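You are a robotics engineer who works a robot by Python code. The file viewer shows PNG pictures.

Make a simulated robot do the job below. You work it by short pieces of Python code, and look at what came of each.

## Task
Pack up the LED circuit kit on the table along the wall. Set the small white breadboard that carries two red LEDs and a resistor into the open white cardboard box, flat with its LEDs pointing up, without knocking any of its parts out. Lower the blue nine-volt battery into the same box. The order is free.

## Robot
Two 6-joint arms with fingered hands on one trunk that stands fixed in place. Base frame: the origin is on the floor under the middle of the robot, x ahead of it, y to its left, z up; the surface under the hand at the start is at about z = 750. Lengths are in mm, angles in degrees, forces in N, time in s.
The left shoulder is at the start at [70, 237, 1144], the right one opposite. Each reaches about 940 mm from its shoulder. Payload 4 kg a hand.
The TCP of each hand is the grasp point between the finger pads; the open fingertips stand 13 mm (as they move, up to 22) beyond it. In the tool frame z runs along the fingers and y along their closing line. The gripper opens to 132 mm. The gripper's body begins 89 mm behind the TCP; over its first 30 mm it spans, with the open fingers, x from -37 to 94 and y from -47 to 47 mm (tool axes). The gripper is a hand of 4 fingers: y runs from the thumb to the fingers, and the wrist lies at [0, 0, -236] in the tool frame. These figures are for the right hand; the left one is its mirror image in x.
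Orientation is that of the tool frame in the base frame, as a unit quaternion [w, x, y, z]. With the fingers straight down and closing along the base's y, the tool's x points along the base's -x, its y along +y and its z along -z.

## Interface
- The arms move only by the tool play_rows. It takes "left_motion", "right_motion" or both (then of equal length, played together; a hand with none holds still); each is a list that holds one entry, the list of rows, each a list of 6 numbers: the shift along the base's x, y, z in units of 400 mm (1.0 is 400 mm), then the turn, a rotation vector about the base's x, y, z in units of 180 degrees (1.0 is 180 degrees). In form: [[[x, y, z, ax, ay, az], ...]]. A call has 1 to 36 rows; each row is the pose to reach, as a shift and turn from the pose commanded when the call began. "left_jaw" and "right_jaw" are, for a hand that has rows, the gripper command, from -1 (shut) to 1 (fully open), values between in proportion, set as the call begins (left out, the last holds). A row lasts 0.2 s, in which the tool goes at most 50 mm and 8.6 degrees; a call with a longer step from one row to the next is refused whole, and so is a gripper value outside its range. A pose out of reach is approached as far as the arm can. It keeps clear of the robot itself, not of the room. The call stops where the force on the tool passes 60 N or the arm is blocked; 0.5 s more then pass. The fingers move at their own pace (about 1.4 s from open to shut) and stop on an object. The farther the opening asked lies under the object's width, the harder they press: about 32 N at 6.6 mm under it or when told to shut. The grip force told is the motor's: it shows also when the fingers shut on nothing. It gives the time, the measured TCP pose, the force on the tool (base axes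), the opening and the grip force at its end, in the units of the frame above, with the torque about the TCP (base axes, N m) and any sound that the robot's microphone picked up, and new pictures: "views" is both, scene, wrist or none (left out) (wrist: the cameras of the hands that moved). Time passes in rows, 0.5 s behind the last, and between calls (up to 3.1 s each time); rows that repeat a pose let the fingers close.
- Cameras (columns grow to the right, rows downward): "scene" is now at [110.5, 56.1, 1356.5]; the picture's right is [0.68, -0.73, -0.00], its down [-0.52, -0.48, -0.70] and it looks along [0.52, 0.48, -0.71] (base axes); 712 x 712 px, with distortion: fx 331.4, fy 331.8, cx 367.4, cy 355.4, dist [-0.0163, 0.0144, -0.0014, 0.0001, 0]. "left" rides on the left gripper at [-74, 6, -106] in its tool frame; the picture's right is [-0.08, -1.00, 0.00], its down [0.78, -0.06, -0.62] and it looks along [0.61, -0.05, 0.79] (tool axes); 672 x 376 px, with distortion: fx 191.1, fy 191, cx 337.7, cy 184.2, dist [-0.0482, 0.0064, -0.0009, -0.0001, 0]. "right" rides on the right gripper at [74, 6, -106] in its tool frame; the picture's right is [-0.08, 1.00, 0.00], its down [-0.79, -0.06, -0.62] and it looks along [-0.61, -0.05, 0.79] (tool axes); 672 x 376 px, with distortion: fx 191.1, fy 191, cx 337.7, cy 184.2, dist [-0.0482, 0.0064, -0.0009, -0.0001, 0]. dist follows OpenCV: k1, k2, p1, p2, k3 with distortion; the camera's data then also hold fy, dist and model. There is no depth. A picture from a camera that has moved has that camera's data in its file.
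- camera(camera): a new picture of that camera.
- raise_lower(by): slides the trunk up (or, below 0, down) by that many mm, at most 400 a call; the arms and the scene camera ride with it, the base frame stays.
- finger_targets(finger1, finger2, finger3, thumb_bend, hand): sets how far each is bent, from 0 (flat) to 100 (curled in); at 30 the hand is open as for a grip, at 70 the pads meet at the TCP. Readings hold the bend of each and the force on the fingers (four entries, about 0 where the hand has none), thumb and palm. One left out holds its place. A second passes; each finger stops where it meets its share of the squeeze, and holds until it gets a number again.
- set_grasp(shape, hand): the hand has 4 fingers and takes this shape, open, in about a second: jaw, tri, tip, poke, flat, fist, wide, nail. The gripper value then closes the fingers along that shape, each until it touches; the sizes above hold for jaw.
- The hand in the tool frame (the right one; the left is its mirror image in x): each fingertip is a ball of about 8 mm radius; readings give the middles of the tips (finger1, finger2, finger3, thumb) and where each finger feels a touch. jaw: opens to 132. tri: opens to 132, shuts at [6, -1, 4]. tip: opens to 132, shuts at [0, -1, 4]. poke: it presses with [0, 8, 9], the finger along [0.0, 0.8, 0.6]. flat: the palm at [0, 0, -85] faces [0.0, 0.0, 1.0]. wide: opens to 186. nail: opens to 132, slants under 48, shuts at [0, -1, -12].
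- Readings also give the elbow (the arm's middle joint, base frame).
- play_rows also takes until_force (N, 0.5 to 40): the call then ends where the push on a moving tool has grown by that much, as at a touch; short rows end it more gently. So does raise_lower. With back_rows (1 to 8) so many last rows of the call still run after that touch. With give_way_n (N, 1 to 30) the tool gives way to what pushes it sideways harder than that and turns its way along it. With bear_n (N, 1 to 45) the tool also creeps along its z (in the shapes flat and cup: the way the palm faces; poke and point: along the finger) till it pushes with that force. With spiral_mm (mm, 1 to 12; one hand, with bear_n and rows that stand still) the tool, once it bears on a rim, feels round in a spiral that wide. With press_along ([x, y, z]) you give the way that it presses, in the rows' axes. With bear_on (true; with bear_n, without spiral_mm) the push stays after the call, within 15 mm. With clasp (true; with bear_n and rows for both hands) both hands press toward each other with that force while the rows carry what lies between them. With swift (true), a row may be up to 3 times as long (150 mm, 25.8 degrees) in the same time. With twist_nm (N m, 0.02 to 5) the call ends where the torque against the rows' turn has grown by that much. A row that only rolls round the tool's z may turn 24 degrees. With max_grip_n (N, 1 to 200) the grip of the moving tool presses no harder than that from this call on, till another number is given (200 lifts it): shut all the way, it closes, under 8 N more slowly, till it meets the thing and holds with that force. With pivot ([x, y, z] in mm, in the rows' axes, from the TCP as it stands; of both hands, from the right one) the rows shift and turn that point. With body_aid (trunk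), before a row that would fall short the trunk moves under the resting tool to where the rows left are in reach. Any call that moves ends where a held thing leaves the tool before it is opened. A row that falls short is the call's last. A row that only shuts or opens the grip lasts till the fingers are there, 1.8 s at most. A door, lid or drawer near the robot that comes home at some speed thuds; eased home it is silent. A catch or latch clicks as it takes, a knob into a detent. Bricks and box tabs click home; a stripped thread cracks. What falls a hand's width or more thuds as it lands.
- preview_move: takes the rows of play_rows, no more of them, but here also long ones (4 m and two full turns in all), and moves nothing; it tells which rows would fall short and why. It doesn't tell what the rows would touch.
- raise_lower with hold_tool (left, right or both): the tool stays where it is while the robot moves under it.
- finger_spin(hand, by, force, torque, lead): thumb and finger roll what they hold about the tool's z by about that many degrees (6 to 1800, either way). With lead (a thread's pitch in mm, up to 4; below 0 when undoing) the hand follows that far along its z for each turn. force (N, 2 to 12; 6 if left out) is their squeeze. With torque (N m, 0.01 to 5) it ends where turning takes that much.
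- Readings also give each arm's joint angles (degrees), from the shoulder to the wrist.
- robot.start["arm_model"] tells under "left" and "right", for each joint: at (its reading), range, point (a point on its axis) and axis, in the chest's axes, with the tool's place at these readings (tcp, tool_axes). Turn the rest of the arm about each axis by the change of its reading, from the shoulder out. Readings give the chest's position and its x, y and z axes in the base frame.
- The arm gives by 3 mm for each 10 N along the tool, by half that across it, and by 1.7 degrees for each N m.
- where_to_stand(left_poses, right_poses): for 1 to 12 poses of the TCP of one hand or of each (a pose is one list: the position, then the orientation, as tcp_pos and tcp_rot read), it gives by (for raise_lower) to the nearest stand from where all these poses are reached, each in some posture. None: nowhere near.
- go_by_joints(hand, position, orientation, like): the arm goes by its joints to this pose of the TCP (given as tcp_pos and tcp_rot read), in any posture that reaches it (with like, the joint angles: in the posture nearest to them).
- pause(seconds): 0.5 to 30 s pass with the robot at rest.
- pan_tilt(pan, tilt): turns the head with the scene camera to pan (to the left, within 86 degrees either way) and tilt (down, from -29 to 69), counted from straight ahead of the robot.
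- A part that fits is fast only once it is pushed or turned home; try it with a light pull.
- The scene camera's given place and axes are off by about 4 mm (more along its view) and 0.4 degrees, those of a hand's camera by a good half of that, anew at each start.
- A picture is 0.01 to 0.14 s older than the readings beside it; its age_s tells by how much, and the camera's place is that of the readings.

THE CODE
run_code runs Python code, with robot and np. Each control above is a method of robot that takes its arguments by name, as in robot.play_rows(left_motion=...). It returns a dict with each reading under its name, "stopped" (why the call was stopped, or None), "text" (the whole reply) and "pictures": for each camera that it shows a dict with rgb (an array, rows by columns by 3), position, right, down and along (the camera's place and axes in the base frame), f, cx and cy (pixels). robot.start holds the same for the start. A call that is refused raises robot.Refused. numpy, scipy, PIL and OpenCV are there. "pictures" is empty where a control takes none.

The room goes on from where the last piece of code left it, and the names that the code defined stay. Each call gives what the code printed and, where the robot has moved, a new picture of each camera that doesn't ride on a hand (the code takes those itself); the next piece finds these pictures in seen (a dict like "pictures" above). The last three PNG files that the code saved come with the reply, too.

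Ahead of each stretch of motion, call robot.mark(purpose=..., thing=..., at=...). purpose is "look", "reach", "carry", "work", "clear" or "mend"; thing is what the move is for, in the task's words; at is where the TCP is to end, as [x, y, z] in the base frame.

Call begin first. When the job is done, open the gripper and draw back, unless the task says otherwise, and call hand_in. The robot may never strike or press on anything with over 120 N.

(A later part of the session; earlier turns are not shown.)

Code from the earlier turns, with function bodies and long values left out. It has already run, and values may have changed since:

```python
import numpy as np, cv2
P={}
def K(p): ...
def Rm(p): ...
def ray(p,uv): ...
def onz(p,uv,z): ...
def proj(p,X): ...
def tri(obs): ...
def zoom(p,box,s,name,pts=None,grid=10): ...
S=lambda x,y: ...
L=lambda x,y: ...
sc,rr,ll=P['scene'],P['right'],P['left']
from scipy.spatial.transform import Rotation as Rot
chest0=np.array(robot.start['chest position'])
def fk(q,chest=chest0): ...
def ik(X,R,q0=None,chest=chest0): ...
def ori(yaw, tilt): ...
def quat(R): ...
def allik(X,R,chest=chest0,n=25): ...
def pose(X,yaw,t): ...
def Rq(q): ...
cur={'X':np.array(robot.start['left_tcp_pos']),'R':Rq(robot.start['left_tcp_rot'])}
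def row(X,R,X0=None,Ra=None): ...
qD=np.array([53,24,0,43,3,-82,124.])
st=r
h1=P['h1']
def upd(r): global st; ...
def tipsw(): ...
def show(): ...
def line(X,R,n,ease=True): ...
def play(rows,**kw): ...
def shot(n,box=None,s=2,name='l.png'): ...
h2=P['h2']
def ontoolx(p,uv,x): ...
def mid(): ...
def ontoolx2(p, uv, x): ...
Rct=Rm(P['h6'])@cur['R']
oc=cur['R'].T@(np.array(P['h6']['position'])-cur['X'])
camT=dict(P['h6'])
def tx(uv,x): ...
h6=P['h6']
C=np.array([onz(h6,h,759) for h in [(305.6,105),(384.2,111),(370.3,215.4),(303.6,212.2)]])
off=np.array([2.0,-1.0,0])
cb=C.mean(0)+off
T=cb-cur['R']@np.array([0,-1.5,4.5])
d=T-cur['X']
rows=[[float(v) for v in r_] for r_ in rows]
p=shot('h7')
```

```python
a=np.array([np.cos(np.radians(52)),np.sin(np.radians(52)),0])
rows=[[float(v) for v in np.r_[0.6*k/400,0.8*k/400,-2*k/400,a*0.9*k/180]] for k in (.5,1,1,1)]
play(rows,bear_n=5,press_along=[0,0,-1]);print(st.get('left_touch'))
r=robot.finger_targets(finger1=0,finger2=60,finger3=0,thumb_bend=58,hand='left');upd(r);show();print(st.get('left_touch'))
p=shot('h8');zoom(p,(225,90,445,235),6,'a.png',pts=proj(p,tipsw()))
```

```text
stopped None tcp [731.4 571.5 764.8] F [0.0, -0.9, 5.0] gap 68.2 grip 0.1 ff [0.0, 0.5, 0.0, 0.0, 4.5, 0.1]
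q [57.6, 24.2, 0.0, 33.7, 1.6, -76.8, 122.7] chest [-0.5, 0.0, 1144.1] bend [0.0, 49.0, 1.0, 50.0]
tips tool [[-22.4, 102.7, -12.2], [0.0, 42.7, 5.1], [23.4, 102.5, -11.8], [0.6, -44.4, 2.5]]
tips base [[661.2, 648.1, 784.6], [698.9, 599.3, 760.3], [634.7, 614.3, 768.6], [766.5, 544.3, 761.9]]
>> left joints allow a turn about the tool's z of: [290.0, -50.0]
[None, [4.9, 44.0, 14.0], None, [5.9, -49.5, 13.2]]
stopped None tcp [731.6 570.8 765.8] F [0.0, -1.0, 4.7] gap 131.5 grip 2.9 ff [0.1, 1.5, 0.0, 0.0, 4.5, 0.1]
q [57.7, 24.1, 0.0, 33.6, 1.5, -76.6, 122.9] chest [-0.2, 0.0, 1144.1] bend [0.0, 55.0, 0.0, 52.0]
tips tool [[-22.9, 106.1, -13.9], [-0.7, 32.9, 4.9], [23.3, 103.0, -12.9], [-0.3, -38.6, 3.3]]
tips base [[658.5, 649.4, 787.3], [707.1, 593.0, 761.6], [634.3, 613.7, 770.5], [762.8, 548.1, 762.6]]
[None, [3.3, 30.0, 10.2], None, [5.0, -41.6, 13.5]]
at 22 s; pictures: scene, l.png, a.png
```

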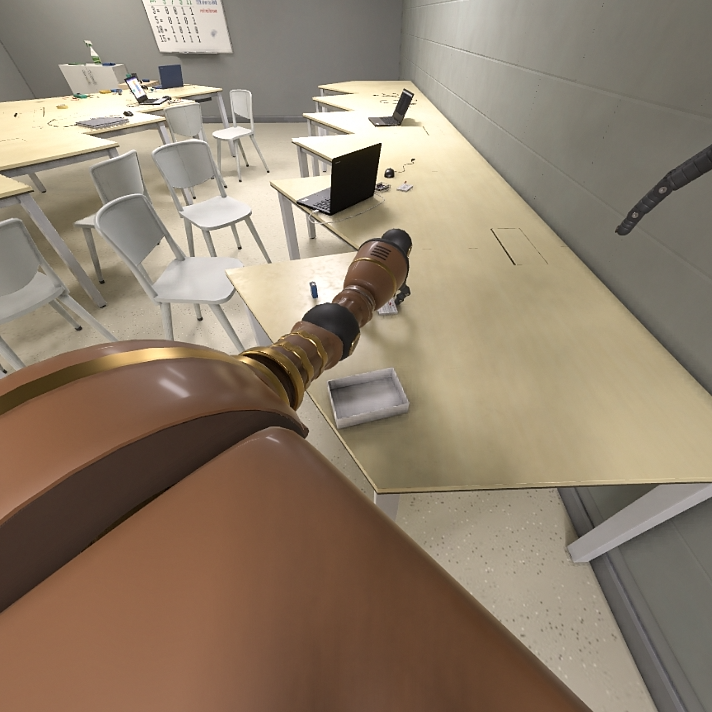

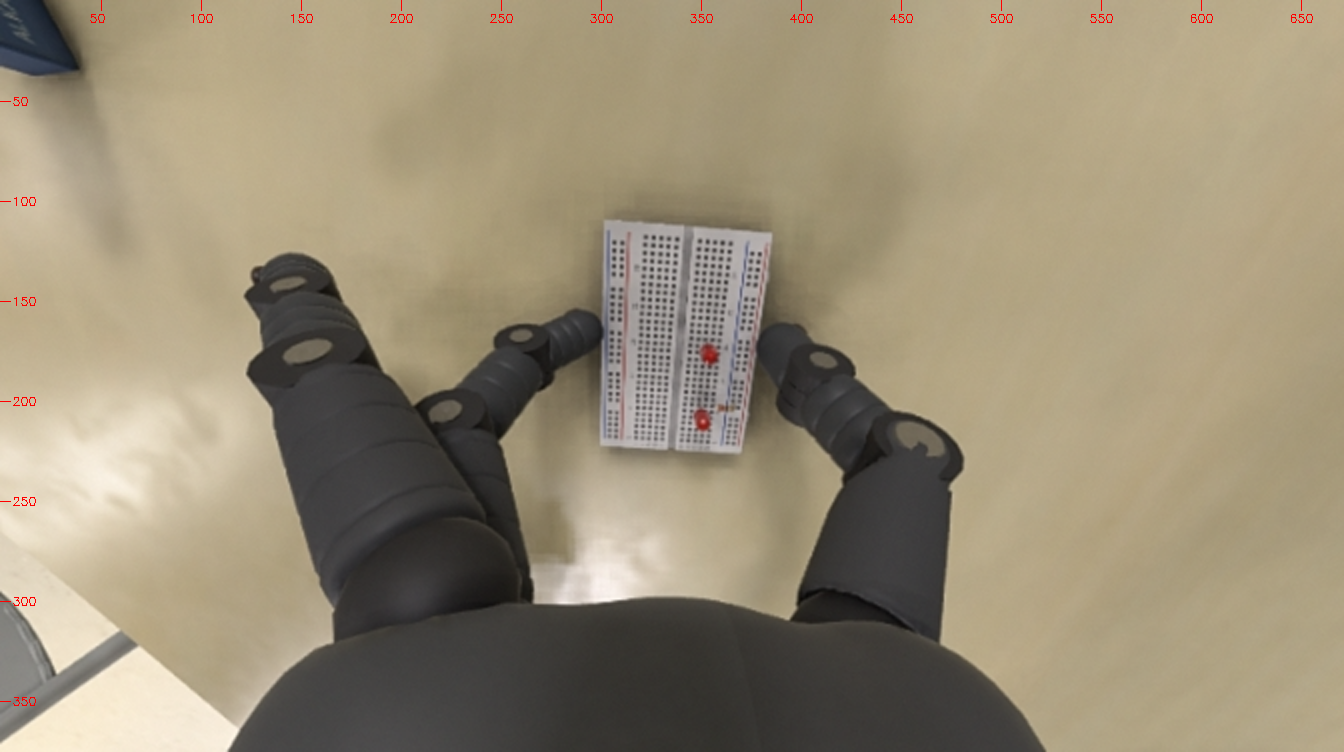

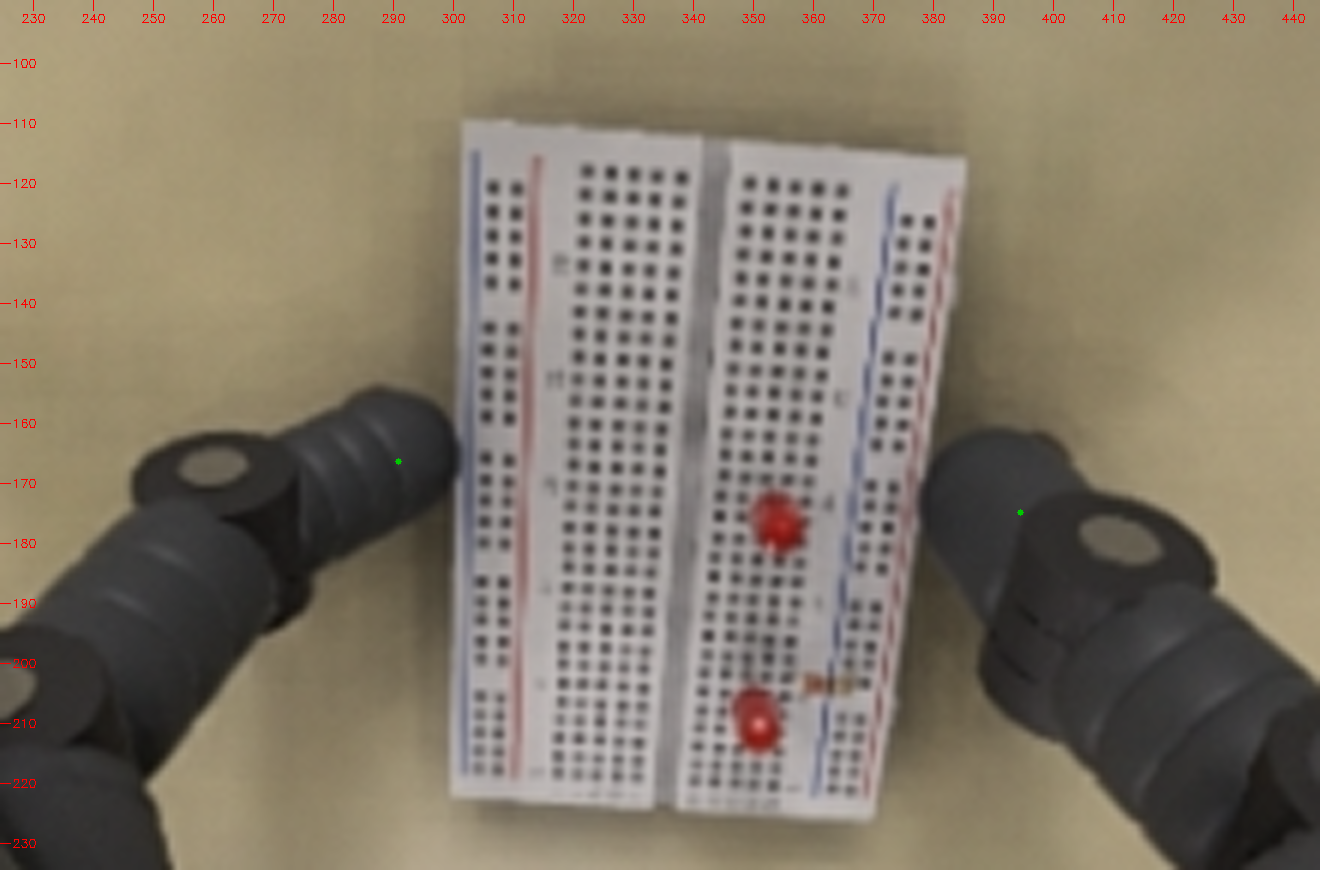

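```python
RV=ori(56,0)
T=np.array([620,497,cur['X'][2]-1.8])
robot.mark(purpose='mend',thing='small white breadboard',at=T.tolist())
rows=[[0.]*6]*2+line(T,RV,14)
print(robot.preview_move(left_motion=[rows])['text'])
play(rows,left_jaw=-0.29,max_grip_n=4,bear_n=7,press_along=[0,0,-1]);print(st.get('left_touch'))
p=shot('h9');zoom(p,(225,90,445,235),6,'a.png',pts=proj(p,tipsw()))
```

```text
every row is in reach
left fingertips at the last pose, as now bent (base frame): [[545.0, 576.0, 775.0], [592.0, 517.0, 755.0], [521.0, 537.0, 774.0], [650.0, 477.0, 757.0]]
stopped None tcp [621.2 499.1 763.2] F [0.8, 2.2, 6.9] gap 51.7 grip 4.1 ff [0.0, 5.7, 0.0, 0.1, 6.7, 0.0]
q [40.5, 29.2, 0.0, 64.2, 22.4, -107.1, 132.6] chest [0.0, 0.2, 1144.1] bend [13.0, 56.0, 17.0, 53.0]
tips tool [[-23.2, 90.1, -2.0], [0.5, 31.0, 5.1], [23.3, 87.9, -0.7], [-0.3, -38.6, 3.3]]
tips base [[560.0, 569.2, 765.8], [595.4, 516.3, 758.2], [535.5, 529.6, 764.1], [653.2, 477.5, 759.7]]
>> left joints allow a turn about the tool's z of: [300.0, -40.0]
[None, [0.6, 25.9, 7.2], None, [1.0, -35.6, 8.3]]
at 26 s; pictures: scene, l.png, a.png
```

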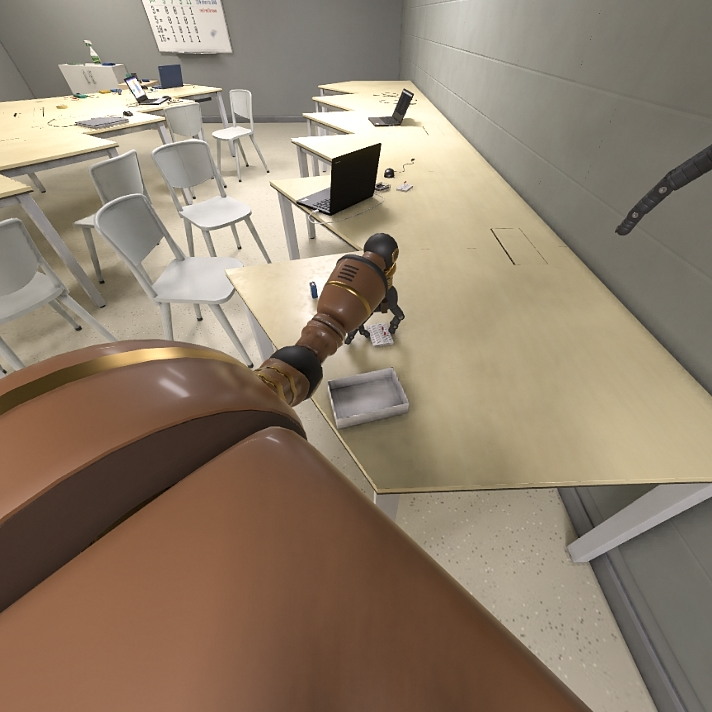

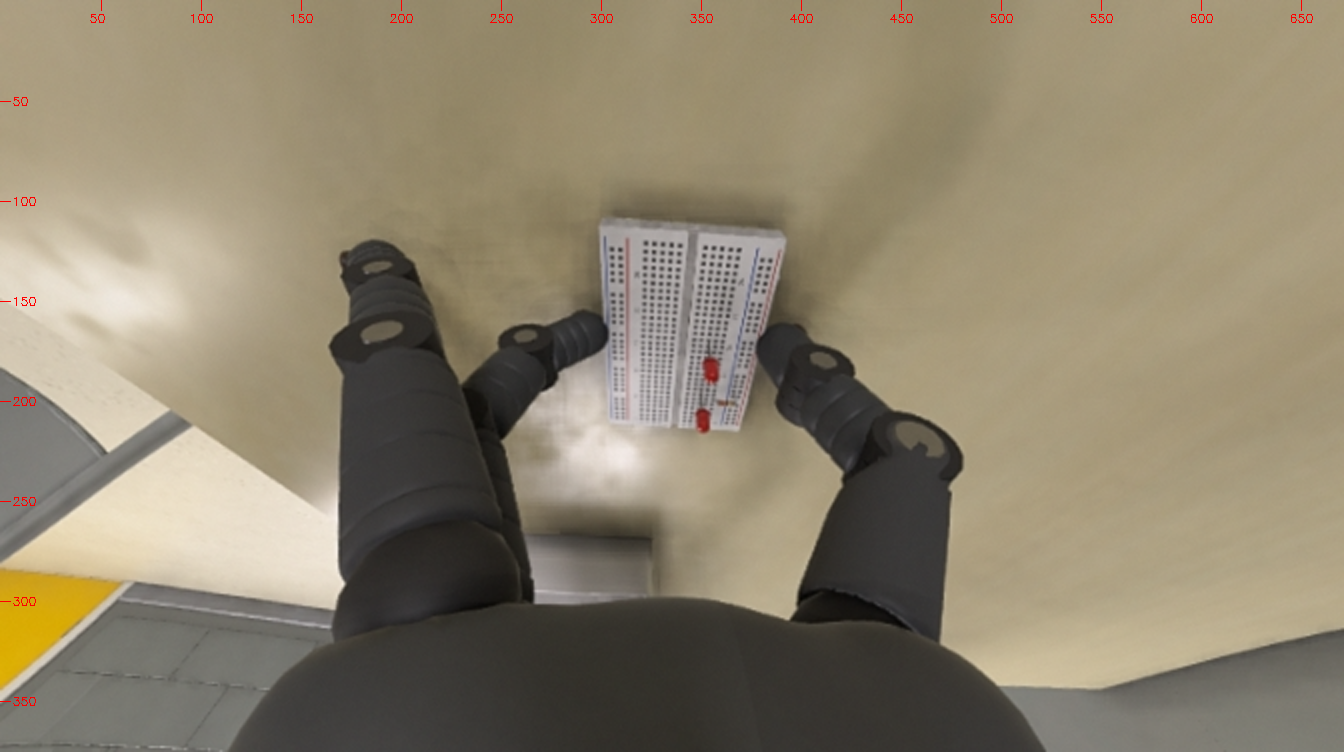

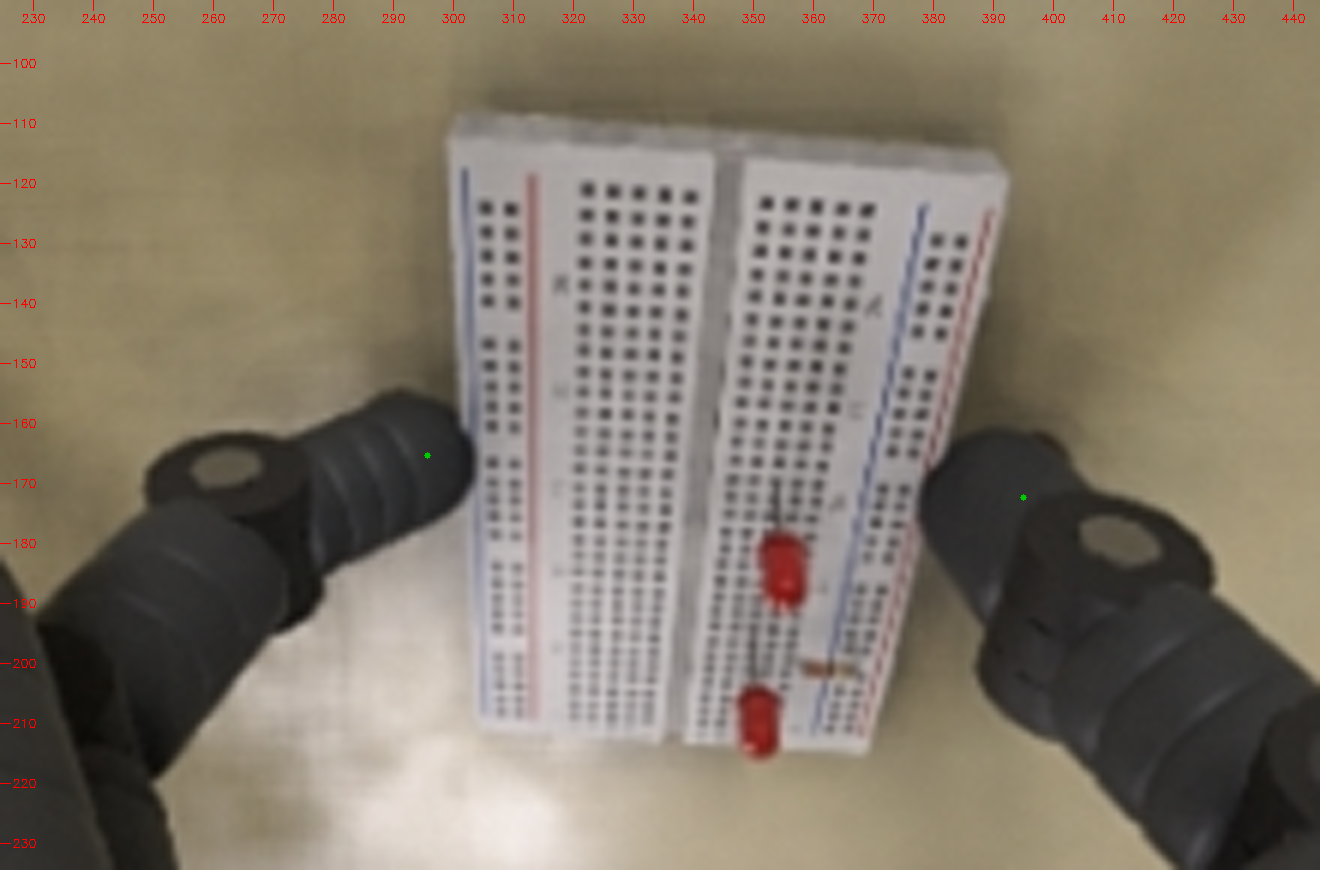

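```python
robot.mark(purpose='carry',thing='small white breadboard',at=[434,376,766])
play(line(cur['X']+[0,0,10],cur['R'],4));print(st.get('left_touch'))
def reg(pa,pb,box=(310,120,372,205)):
    a=cv2.cvtColor(pa['rgb'],cv2.COLOR_RGB2GRAY).astype(np.float32);b=cv2.cvtColor(pb['rgb'],cv2.COLOR_RGB2GRAY).astype(np.float32)
    x0,y0,x1,y1=box
    W=np.array([[1,0,x0],[0,1,y0]],np.float32)
    cc,W=cv2.findTransformECC(a[y0:y1,x0:x1],b,W,cv2.MOTION_AFFINE,(3,200,1e-6),None,5)
    c=np.array([[0,0,1],[x1-x0,0,1],[x1-x0,y1-y0,1],[0,y1-y0,1]],float)
    return round(cc,3),((c@W.T)-c[:,:2]-[x0,y0]).round(2).tolist()
p=shot('h10');zoom(p,(225,90,445,235),6,'a.png',pts=proj(p,tipsw()))
print(reg(P['h9'],p))
for i in range(3):
    r=robot.camera(camera='left');print(r.get('clock'),reg(P['h9'],r['pictures']['left']))
```

```text
stopped None tcp [618.6 496.9 770. ] F [0.0, -0.9, 0.8] gap 43.1 grip 1.7 ff [0.0, 0.4, 0.0, 0.0, 1.2, 0.0]
q [40.8, 29.4, 0.0, 64.8, 23.0, -108.6, 133.5] chest [-0.0, 0.3, 1144.3] bend [9.0, 59.0, 15.0, 56.0]
tips tool [[-22.7, 93.7, -4.8], [0.2, 27.5, 4.8], [22.7, 89.1, -1.9], [0.0, -31.8, 2.9]]
tips base [[553.4, 567.9, 775.1], [595.6, 512.0, 765.3], [531.9, 527.6, 772.4], [645.0, 479.2, 767.0]]
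>> left joints allow a turn about the tool's z of: [300.0, -40.0]
[None, [0.0, 24.3, 12.7], None, [0.1, -30.9, 12.2]]
(0.925, [[2.46, -3.16], [-1.14, -3.25], [-1.71, -6.51], [1.89, -6.42]])
None (0.925, [[2.46, -3.16], [-1.15, -3.26], [-1.71, -6.5], [1.9, -6.41]])
None (0.924, [[2.46, -3.15], [-1.15, -3.24], [-1.71, -6.52], [1.9, -6.43]])
None (0.925, [[2.46, -3.16], [-1.15, -3.25], [-1.71, -6.51], [1.9, -6.42]])
at 27 s; pictures: scene, l.png, a.png
```

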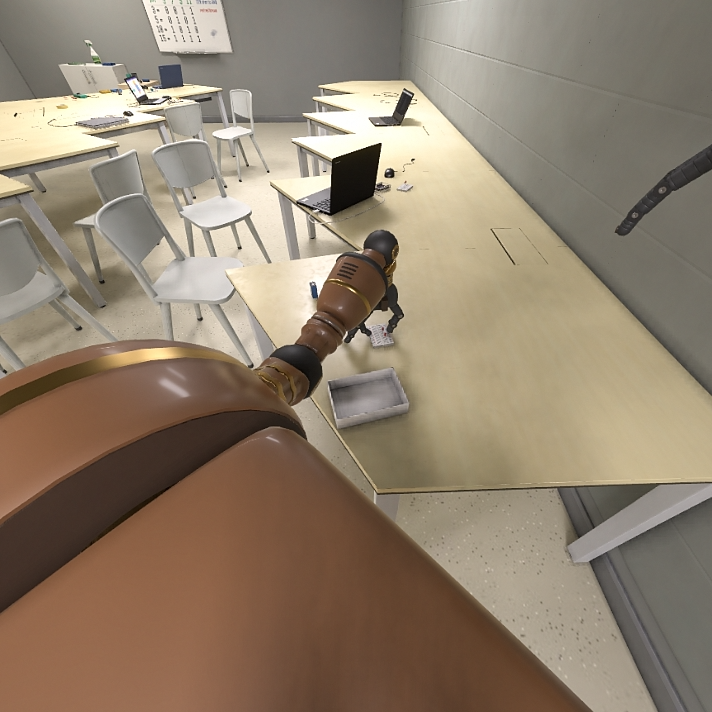

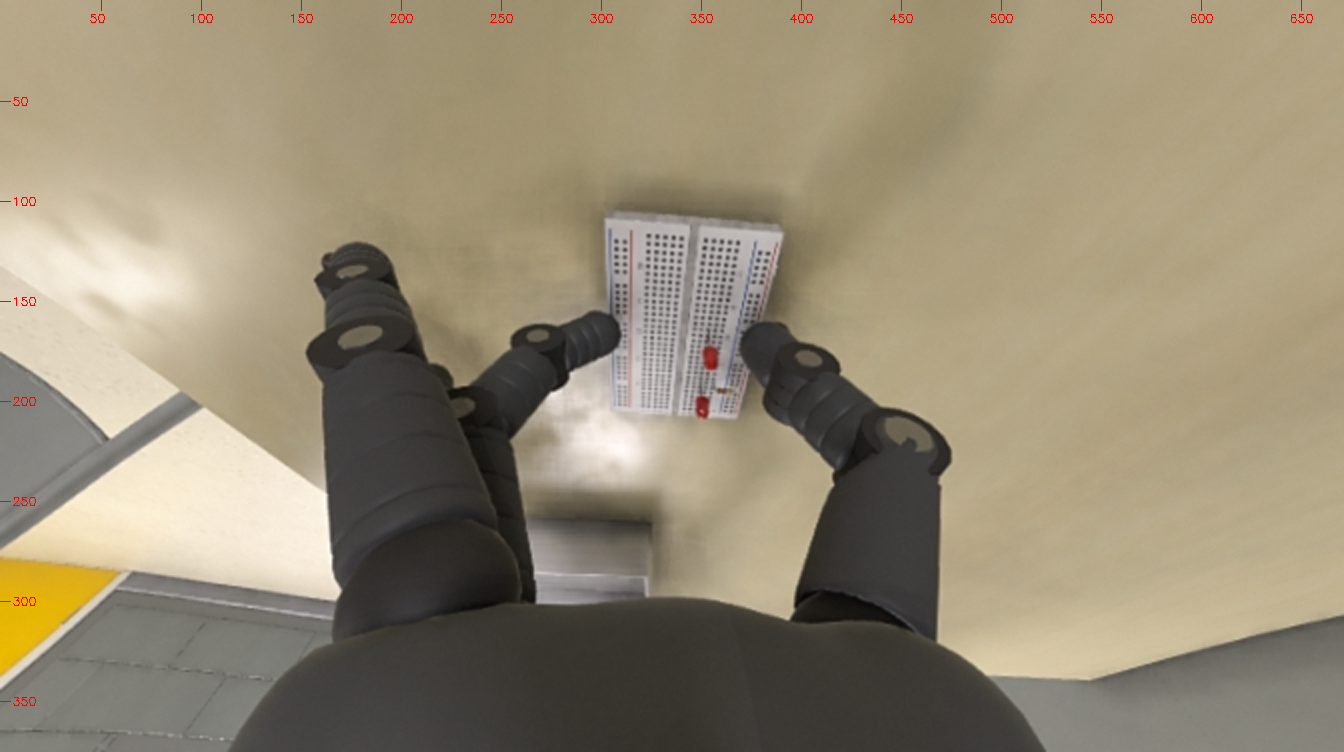

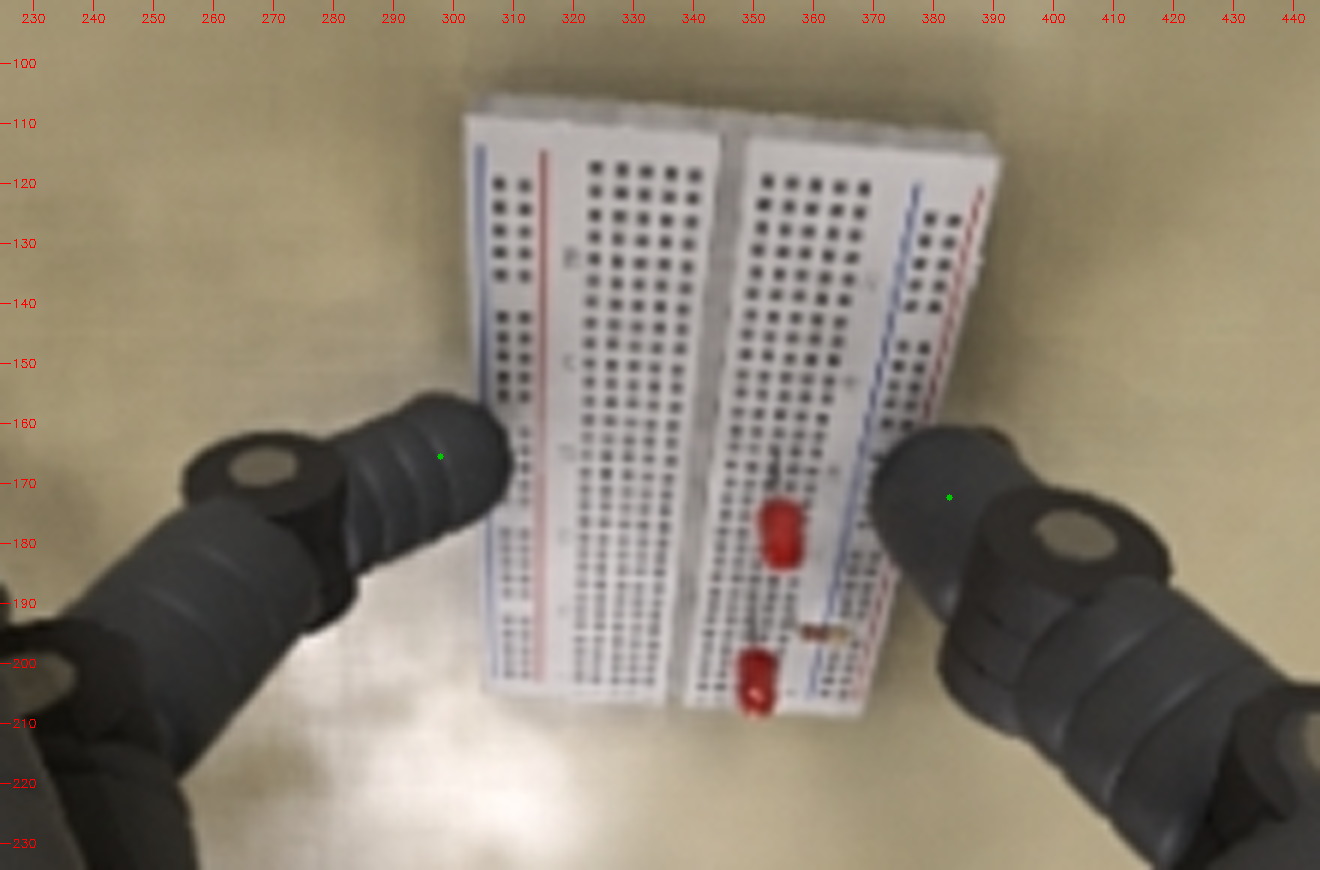

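```python
W_,L_=55.0,81.6
obj=np.array([[L_/2,W_/2,0],[L_/2,-W_/2,0],[-L_/2,-W_/2,0],[-L_/2,W_/2,0]])  # far-finger, far-thumb, near-thumb, near-finger
cs={'h3':[(297.3,102.5),(382,109),(367.5,221.5),(296,218)],
'h5':[(298.8,103.3),(383.8,109.6),(368.6,221.6),(297.6,217.2)],
'h8':[(301.5,109.3),(385.7,115.5),(370.4,226.2),(299.5,222.3)],
'h9':[(298.7,112.5),(392.6,118.3),(369,215.2),(304.4,211.5)],
'h10':[(301.7,108.4),(391.4,115.6),(368.5,209.1),(305.2,205.0)]}
def board_img(p,c0):
    # refine by aligning to a template made from h3
    g=cv2.cvtColor(p['rgb'],cv2.COLOR_RGB2GRAY).astype(np.float32)
    return g
def pnp(p,c):
    ok,rv,tv=cv2.solvePnP(obj,np.array(c,float),K(p),np.array(p['dist'],float),flags=cv2.SOLVEPNP_IPPE)
    rv,tv=cv2.solvePnPRefineLM(obj,np.array(c,float),K(p),np.array(p['dist'],float),rv,tv)
    Rc=cv2.Rodrigues(rv)[0];t=tv[:,0]
    return Rct.T@Rc,Rct.T@t+oc,Rm(p).T@Rc,Rm(p).T@t+np.array(p['position'])
for k,c in cs.items():
    Rt_,t_,Rw,tw=pnp(P[k],c)
    print(k,'tool',t_,'world',tw,'normal',np.degrees(Rw[:2,2]),'heading',round(np.degrees(np.arctan2(Rw[1,0],Rw[0,0])),1),'pinch point in board frame',Rt_.T@(np.array([0,t_[1],4.5])-t_))
# thickness from the far face in h9
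p=P['h9'];a=onz(p,(346,115.2),759);o,d=ray(p,(346,111.0));h=np.array([np.cos(np.radians(56)),np.sin(np.radians(56)),0]);b=o+d*((a-o)@h)/(d@h);print('thickness',a[2]-b[2])
# table's left edge
print([onz(ll,L(*u),750) for u in [(0,59),(240,131),(470,197),(720,271),(919,330)]])
print([onz(P['h9'],L(*u),750) for u in [(0,303),(190,424),(333,520)]],[onz(P['h10'],L(*u),750) for u in [(0,268),(200,406),(325,492)]])
print([onz(h1,L(*u),750) for u in [(0,187),(115,330),(283,530)]])
```

```text
h3 tool [-0.5  1.2  6.2] world [727.  574.1 759. ] normal [1.  0.9] heading 52.1 pinch point in board frame [-1.1  0.   1.4]
h5 tool [-0.   0.3  6.5] world [727.8 573.9 758.5] normal [-1.1  1. ] heading 52.0 pinch point in board frame [-0.7 -0.   1.9]
h8 tool [ 3.1 -1.5  4.8] world [731.3 569.8 758.3] normal [0.2 0.6] heading 52.0 pinch point in board frame [ 2.8 -0.   1.3]
h9 tool [ 3.1 -2.6  4.9] world [619.4 495.4 758.7] normal [0.  0.4] heading 56.2 pinch point in board frame [ 3.1 -0.   0.5]
h10 tool [ 2.9 -3.  11.6] world [618.9 492.1 759.1] normal [-0.2  0.4] heading 56.3 pinch point in board frame [ 2.9 -0.1  7.1]
thickness 8.083239319520544
[array([ 492.5, 1030.1,  750. ]), array([455.9, 872.4, 750. ]), array([412.3, 686.5, 750. ]), array([358.2, 452.9, 750. ]), array([307.6, 218.4, 750. ])]
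[array([399.1, 639.1, 750. ]), array([385.7, 570.8, 750. ]), array([366.5, 485.3, 750. ])] [array([403.1, 642.5, 750. ]), array([386.2, 568.8, 750. ]), array([371.8, 494.6, 750. ])]
[array([441.8, 806.5, 750. ]), array([418.2, 726. , 750. ]), array([382.9, 569.2, 750. ])]
at 27 s; pictures: none, as the robot has not moved
```

```python
def edge_x(y): return 386+0.226*(y-570)
qs=np.array(st['left_joint angles'])
for dz in (0,60,100,150,200):
  ch=chest0+[0,0,dz]
  for y in (545,580,620):
    X=np.array([edge_x(y)+26,y-6,764])
    R=ori(-102.8,0)
    q,e=ik(X,R,np.array([10,50,0,90,50,-105,-10.]),ch)
    print(dz,X,q,round(e,1),'elbow',fk(q,ch)[2][3])
  for X,yaw in (([619,497,764],56),([445,372,815],-122),([445,372,766],-122)):
    q,e=ik(np.array(X,float),ori(yaw,0),qs if yaw>0 else np.array([0,30,0,110,30,-105,-20.]),ch);print('   ',X,q,round(e,1))
```

```text
0 [406.4 539.  764. ] [-22.9  90.    0.  104.7  83.9 -68.3   3. ] 3.6 elbow [  98.9  594.6 1131.1]
0 [414.3 574.  764. ] [-22.5  90.    0.   98.7  86.4 -67.8  -3.4] 0.9 elbow [  99.   594.6 1131.3]
0 [423.3 614.  764. ] [-10.5  78.6   0.   90.7  78.5 -79.7 -12.1] 0.0 elbow [  87.9  587.5 1067.8]
    [619, 497, 764] [  40.1   29.4    0.    65.    23.2 -107.6  133.4] 0.0
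    [445, 372, 815] [   8.    46.5    0.   120.9   55.3 -115.    -6.7] 20.0
    [445, 372, 766] [   6.    38.5    0.   117.    44.3 -115.   -13.4] 10.0
60 [406.4 539.  764. ] [-12.9  67.9   0.  100.5  66.  -81.3  -3. ] 0.0 elbow [  70.6  568.2 1064.7]
60 [414.3 574.  764. ] [-10.1  67.5   0.   94.   66.9 -81.5  -9. ] 0.0 elbow [  77.   567.4 1062.9]
60 [423.3 614.  764. ] [ -5.1  65.7   0.   85.8  66.1 -83.2 -16.7] 0.0 elbow [  88.2  562.7 1053.3]
    [619, 497, 764] [ 38.   27.7   0.   58.8  21.8 -99.5 131.9] 0.0
    [445, 372, 815] [   5.7   36.7    0.   116.    41.8 -115.   -14.9] 7.1
    [445, 372, 766] [   3.8   31.1    0.   111.4   33.8 -111.9  -20.3] 0.0
100 [406.4 539.  764. ] [-10.3  59.5   0.   96.3  58.6 -83.   -7.3] 0.0 elbow [  68.3  544.8 1058.4]
100 [414.3 574.  764. ] [ -7.5  59.9   0.   89.8  59.9 -82.4 -12.9] 0.0 elbow [  77.7  546.2 1060.8]
100 [423.3 614.  764. ] [ -2.8  59.2   0.   81.5  59.8 -82.9 -20.2] 0.0 elbow [  92.5  543.9 1058.2]
    [619, 497, 764] [ 37.7  26.3   0.   53.   20.6 -93.6 130.5] 0.0
    [445, 372, 815] [   4.3   31.8    0.   112.2   34.8 -113.   -19.5] 0.0
    [445, 372, 766] [   1.8   28.2    0.   107.2   29.6 -107.   -23.6] 0.0
150 [406.4 539.  764. ] [ -7.8  51.1   0.   90.1  51.1 -82.2 -12.7] 0.0 elbow [  70.4  515.1 1066. ]
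150 [414.3 574.  764. ] [ -4.8  52.1   0.   83.4  52.7 -81.3 -18. ] 0.0 elbow [  83.1  518.8 1071. ]
150 [423.3 614.  764. ] [  0.1  52.2   0.   74.7  53.1 -80.8 -25. ] 0.0 elbow [ 101.8  519.2 1073.4]
    [619, 497, 764] [ 39.1  24.5   0.   42.9  18.8 -85.  128.3] 0.0
    [445, 372, 815] [   1.8   28.2    0.   107.1   29.5 -106.8  -23.7] 0.0
    [445, 372, 766] [   0.4   24.8    0.   101.    25.3 -100.5  -27.3] 0.0
200 [406.4 539.  764. ] [ -5.2  44.2   0.   82.5  45.  -79.5 -18.1] 0.0 elbow [  78.   486.2 1084.7]
200 [414.3 574.  764. ] [ -1.7  45.5   0.   75.6  46.7 -78.2 -23.3] 0.0 elbow [  93.8  491.7 1091. ]
200 [423.3 614.  764. ] [  3.5  46.1   0.   66.2  47.5 -77.1 -30.1] 0.0 elbow [ 116.6  494.3 1097. ]
    [619, 497, 764] [ 45.3  22.5   0.   24.2  16.4 -72.4 124.6] 0.0
    [445, 372, 815] [   0.4   24.8    0.   100.9   25.2 -100.3  -27.4] 0.0
    [445, 372, 766] [  0.1  21.7   0.   93.7  21.7 -93.6 -30.6] 0.0
at 27 s; pictures: none, as the robot has not moved
```

```python
robot.mark(purpose='mend',thing='small white breadboard',at=[619,494,763])
r=robot.set_grasp(shape='jaw',hand='left');upd(r);show()
r=robot.raise_lower(by=120,hold_tool='left');upd(r);show()
p=shot('h11');zoom(p,(225,90,445,235),6,'a.png',pts=proj(p,tipsw()))
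```

```text
stopped None tcp [620.5 496.9 769.1] F [0.5, 0.8, 0.1] gap 124.1 grip 0.1 ff [0.1, 0.0, 0.0, 0.0, 0.0, 0.0]
q [40.7, 29.4, 0.0, 64.8, 23.0, -108.5, 133.4] chest [0.4, 0.7, 1144.7] bend [28.0, 31.0, 29.0, 33.0]
tips tool [[-24.1, 72.9, 7.4], [-0.2, 71.9, 5.8], [23.7, 74.9, 4.6], [0.7, -71.9, 4.6]]
tips base [[573.4, 557.6, 762.1], [560.9, 537.2, 763.9], [545.1, 519.0, 765.3], [679.7, 456.2, 763.9]]
stopped None tcp [617.7 498.2 769.6] F [-0.3, 0.3, 0.4] gap 131.7 grip 0.1 ff [0.1, 0.0, 0.0, 0.0, 0.0, 0.0]
q [38.4, 25.7, 0.0, 49.6, 19.7, -91.3, 129.4] chest [0.3, 0.1, 1264.1] bend [31.0, 30.0, 30.0, 28.0]
tips tool [[-22.3, 70.4, 9.4], [0.2, 74.4, 4.5], [22.3, 74.5, 4.6], [-0.2, -76.1, 4.0]]
tips base [[572.0, 556.3, 760.6], [556.1, 540.0, 765.6], [543.6, 521.8, 765.7], [680.6, 455.5, 765.0]]
at 31 s; pictures: scene, l.png, a.png
```

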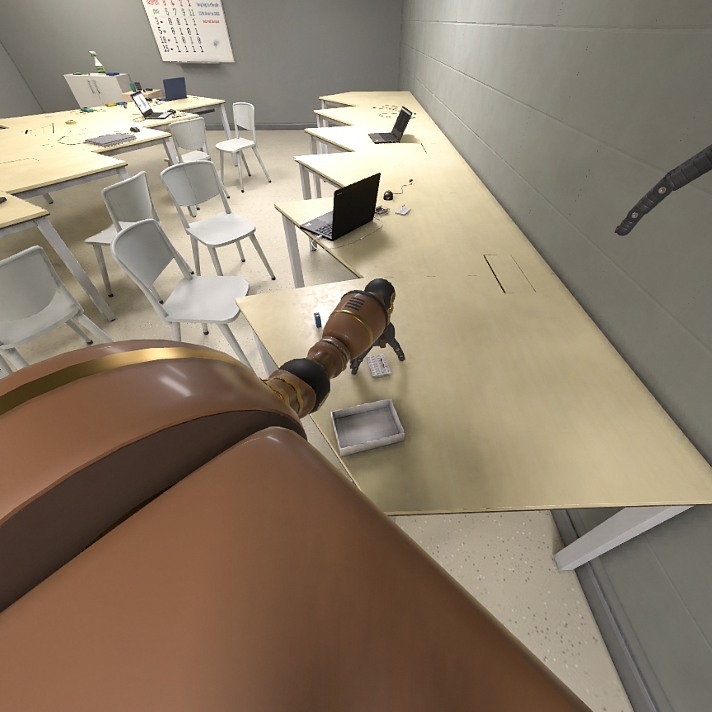

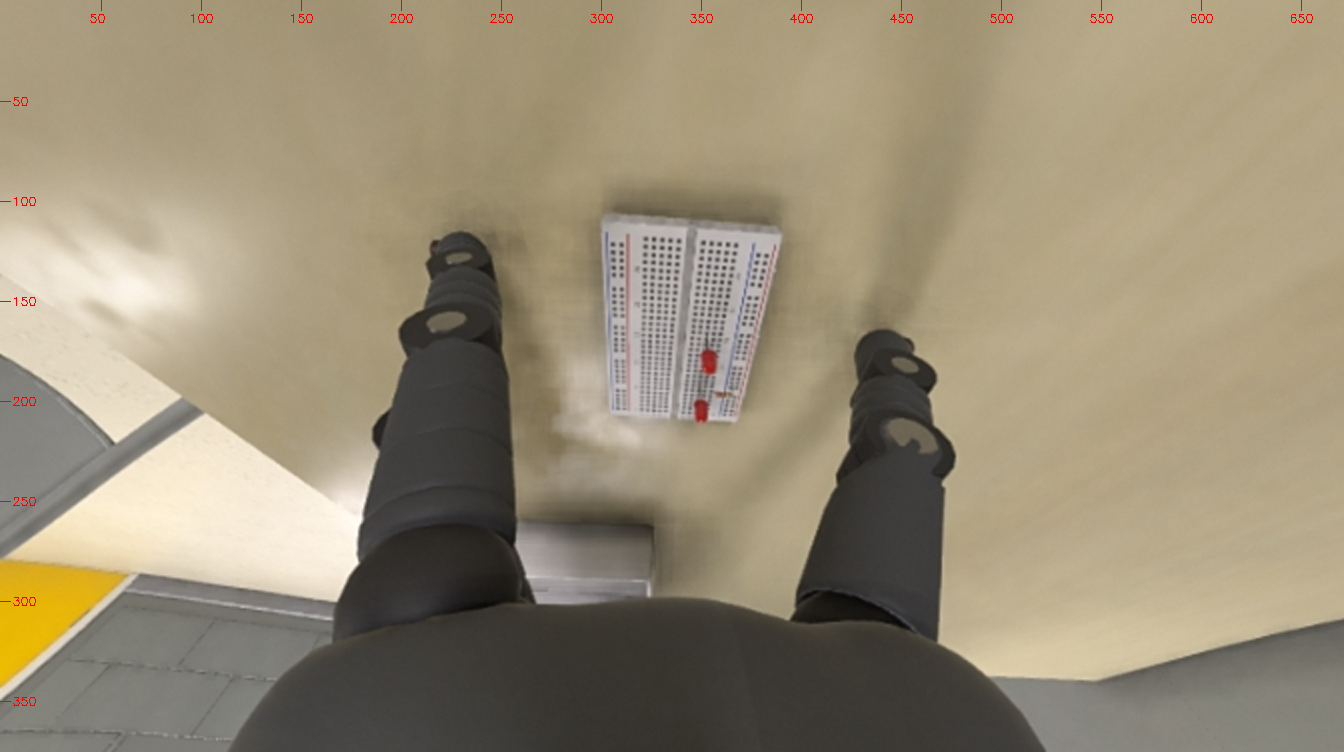

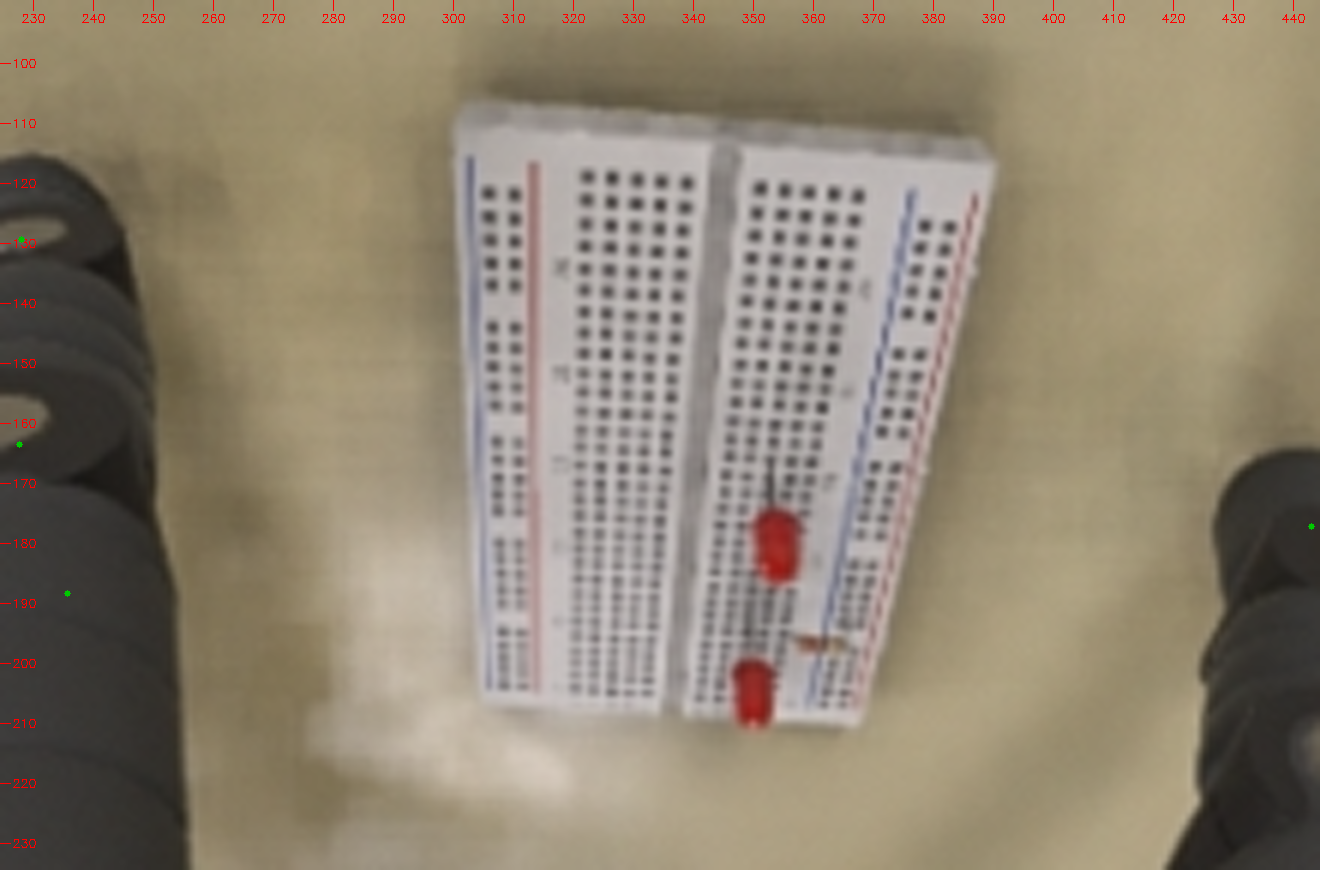

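```python
Rt_,t_,Rw,tw=pnp(P['h11'],[(300.3,110.2),(390.2,116.5),(368,210.3),(304.6,206.6)]);print(t_,tw,np.degrees(np.arctan2(Rw[1,0],Rw[0,0])))
# camera sees things about 1.7 mm toward +y of the tool; the pinch middle is at y=-1
sh=cur['R']@np.array([t_[0]-0.0,t_[1]-1.7+1.5,0]);sh[2]=0;print(sh)
rv=Rot.from_matrix(ori(56.2,0)@cur['R'].T).as_rotvec()
rows=[[float(v) for v in np.r_[sh[:2]*k/400,z/400,rv*k/np.pi]] for k,z in [(.3,0),(.7,0),(1,0),(1,-1),(1,-2.5),(1,-4),(1,-5.5),(1,-6.5),(1,-7.5),(1,-8.5)]]
play(rows,left_jaw=0.03,until_force=3);print(st.get('left_touch'))
p=shot('h12');zoom(p,(225,90,445,235),6,'a.png',pts=proj(p,tipsw()))
```

```text
[ 3.6 -2.4 10.7] [617.5 493.1 757.2] 56.066886039265526
[ 0.1 -4.4  0. ]
stopped stopped in row 10 (left hand): the force on the tool changed by as much as was asked; the commanded pose now lies on the row's line, as far along as the tool got tcp [618.8 492.9 764.7] F [0.2, -0.1, 1.2] gap 67.3 grip 0.0 ff [0.0, 0.2, 0.8, 0.1, 0.1, 0.1]
q [37.7, 25.1, 0.0, 50.3, 19.3, -90.8, 130.5] chest [0.5, -0.2, 1264.4] bend [50.0, 50.0, 50.0, 49.0]
tips tool [[-23.2, 42.1, 5.3], [0.6, 40.8, 5.6], [23.0, 42.2, 4.6], [-0.1, -42.9, 3.2]]
tips base [[596.6, 535.6, 759.8], [584.5, 515.1, 759.4], [570.9, 497.2, 760.3], [654.5, 469.2, 761.2]]
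>> left joints allow a turn about the tool's z of: [300.0, -40.0]
>> stopped in row 10 (left hand): the force on the tool changed by as much as was asked; the commanded pose now lies on the row's line, as far along as the tool got
[None, None, [24.4, 42.5, 14.6], None]
at 33 s; pictures: scene, l.png, a.png
```

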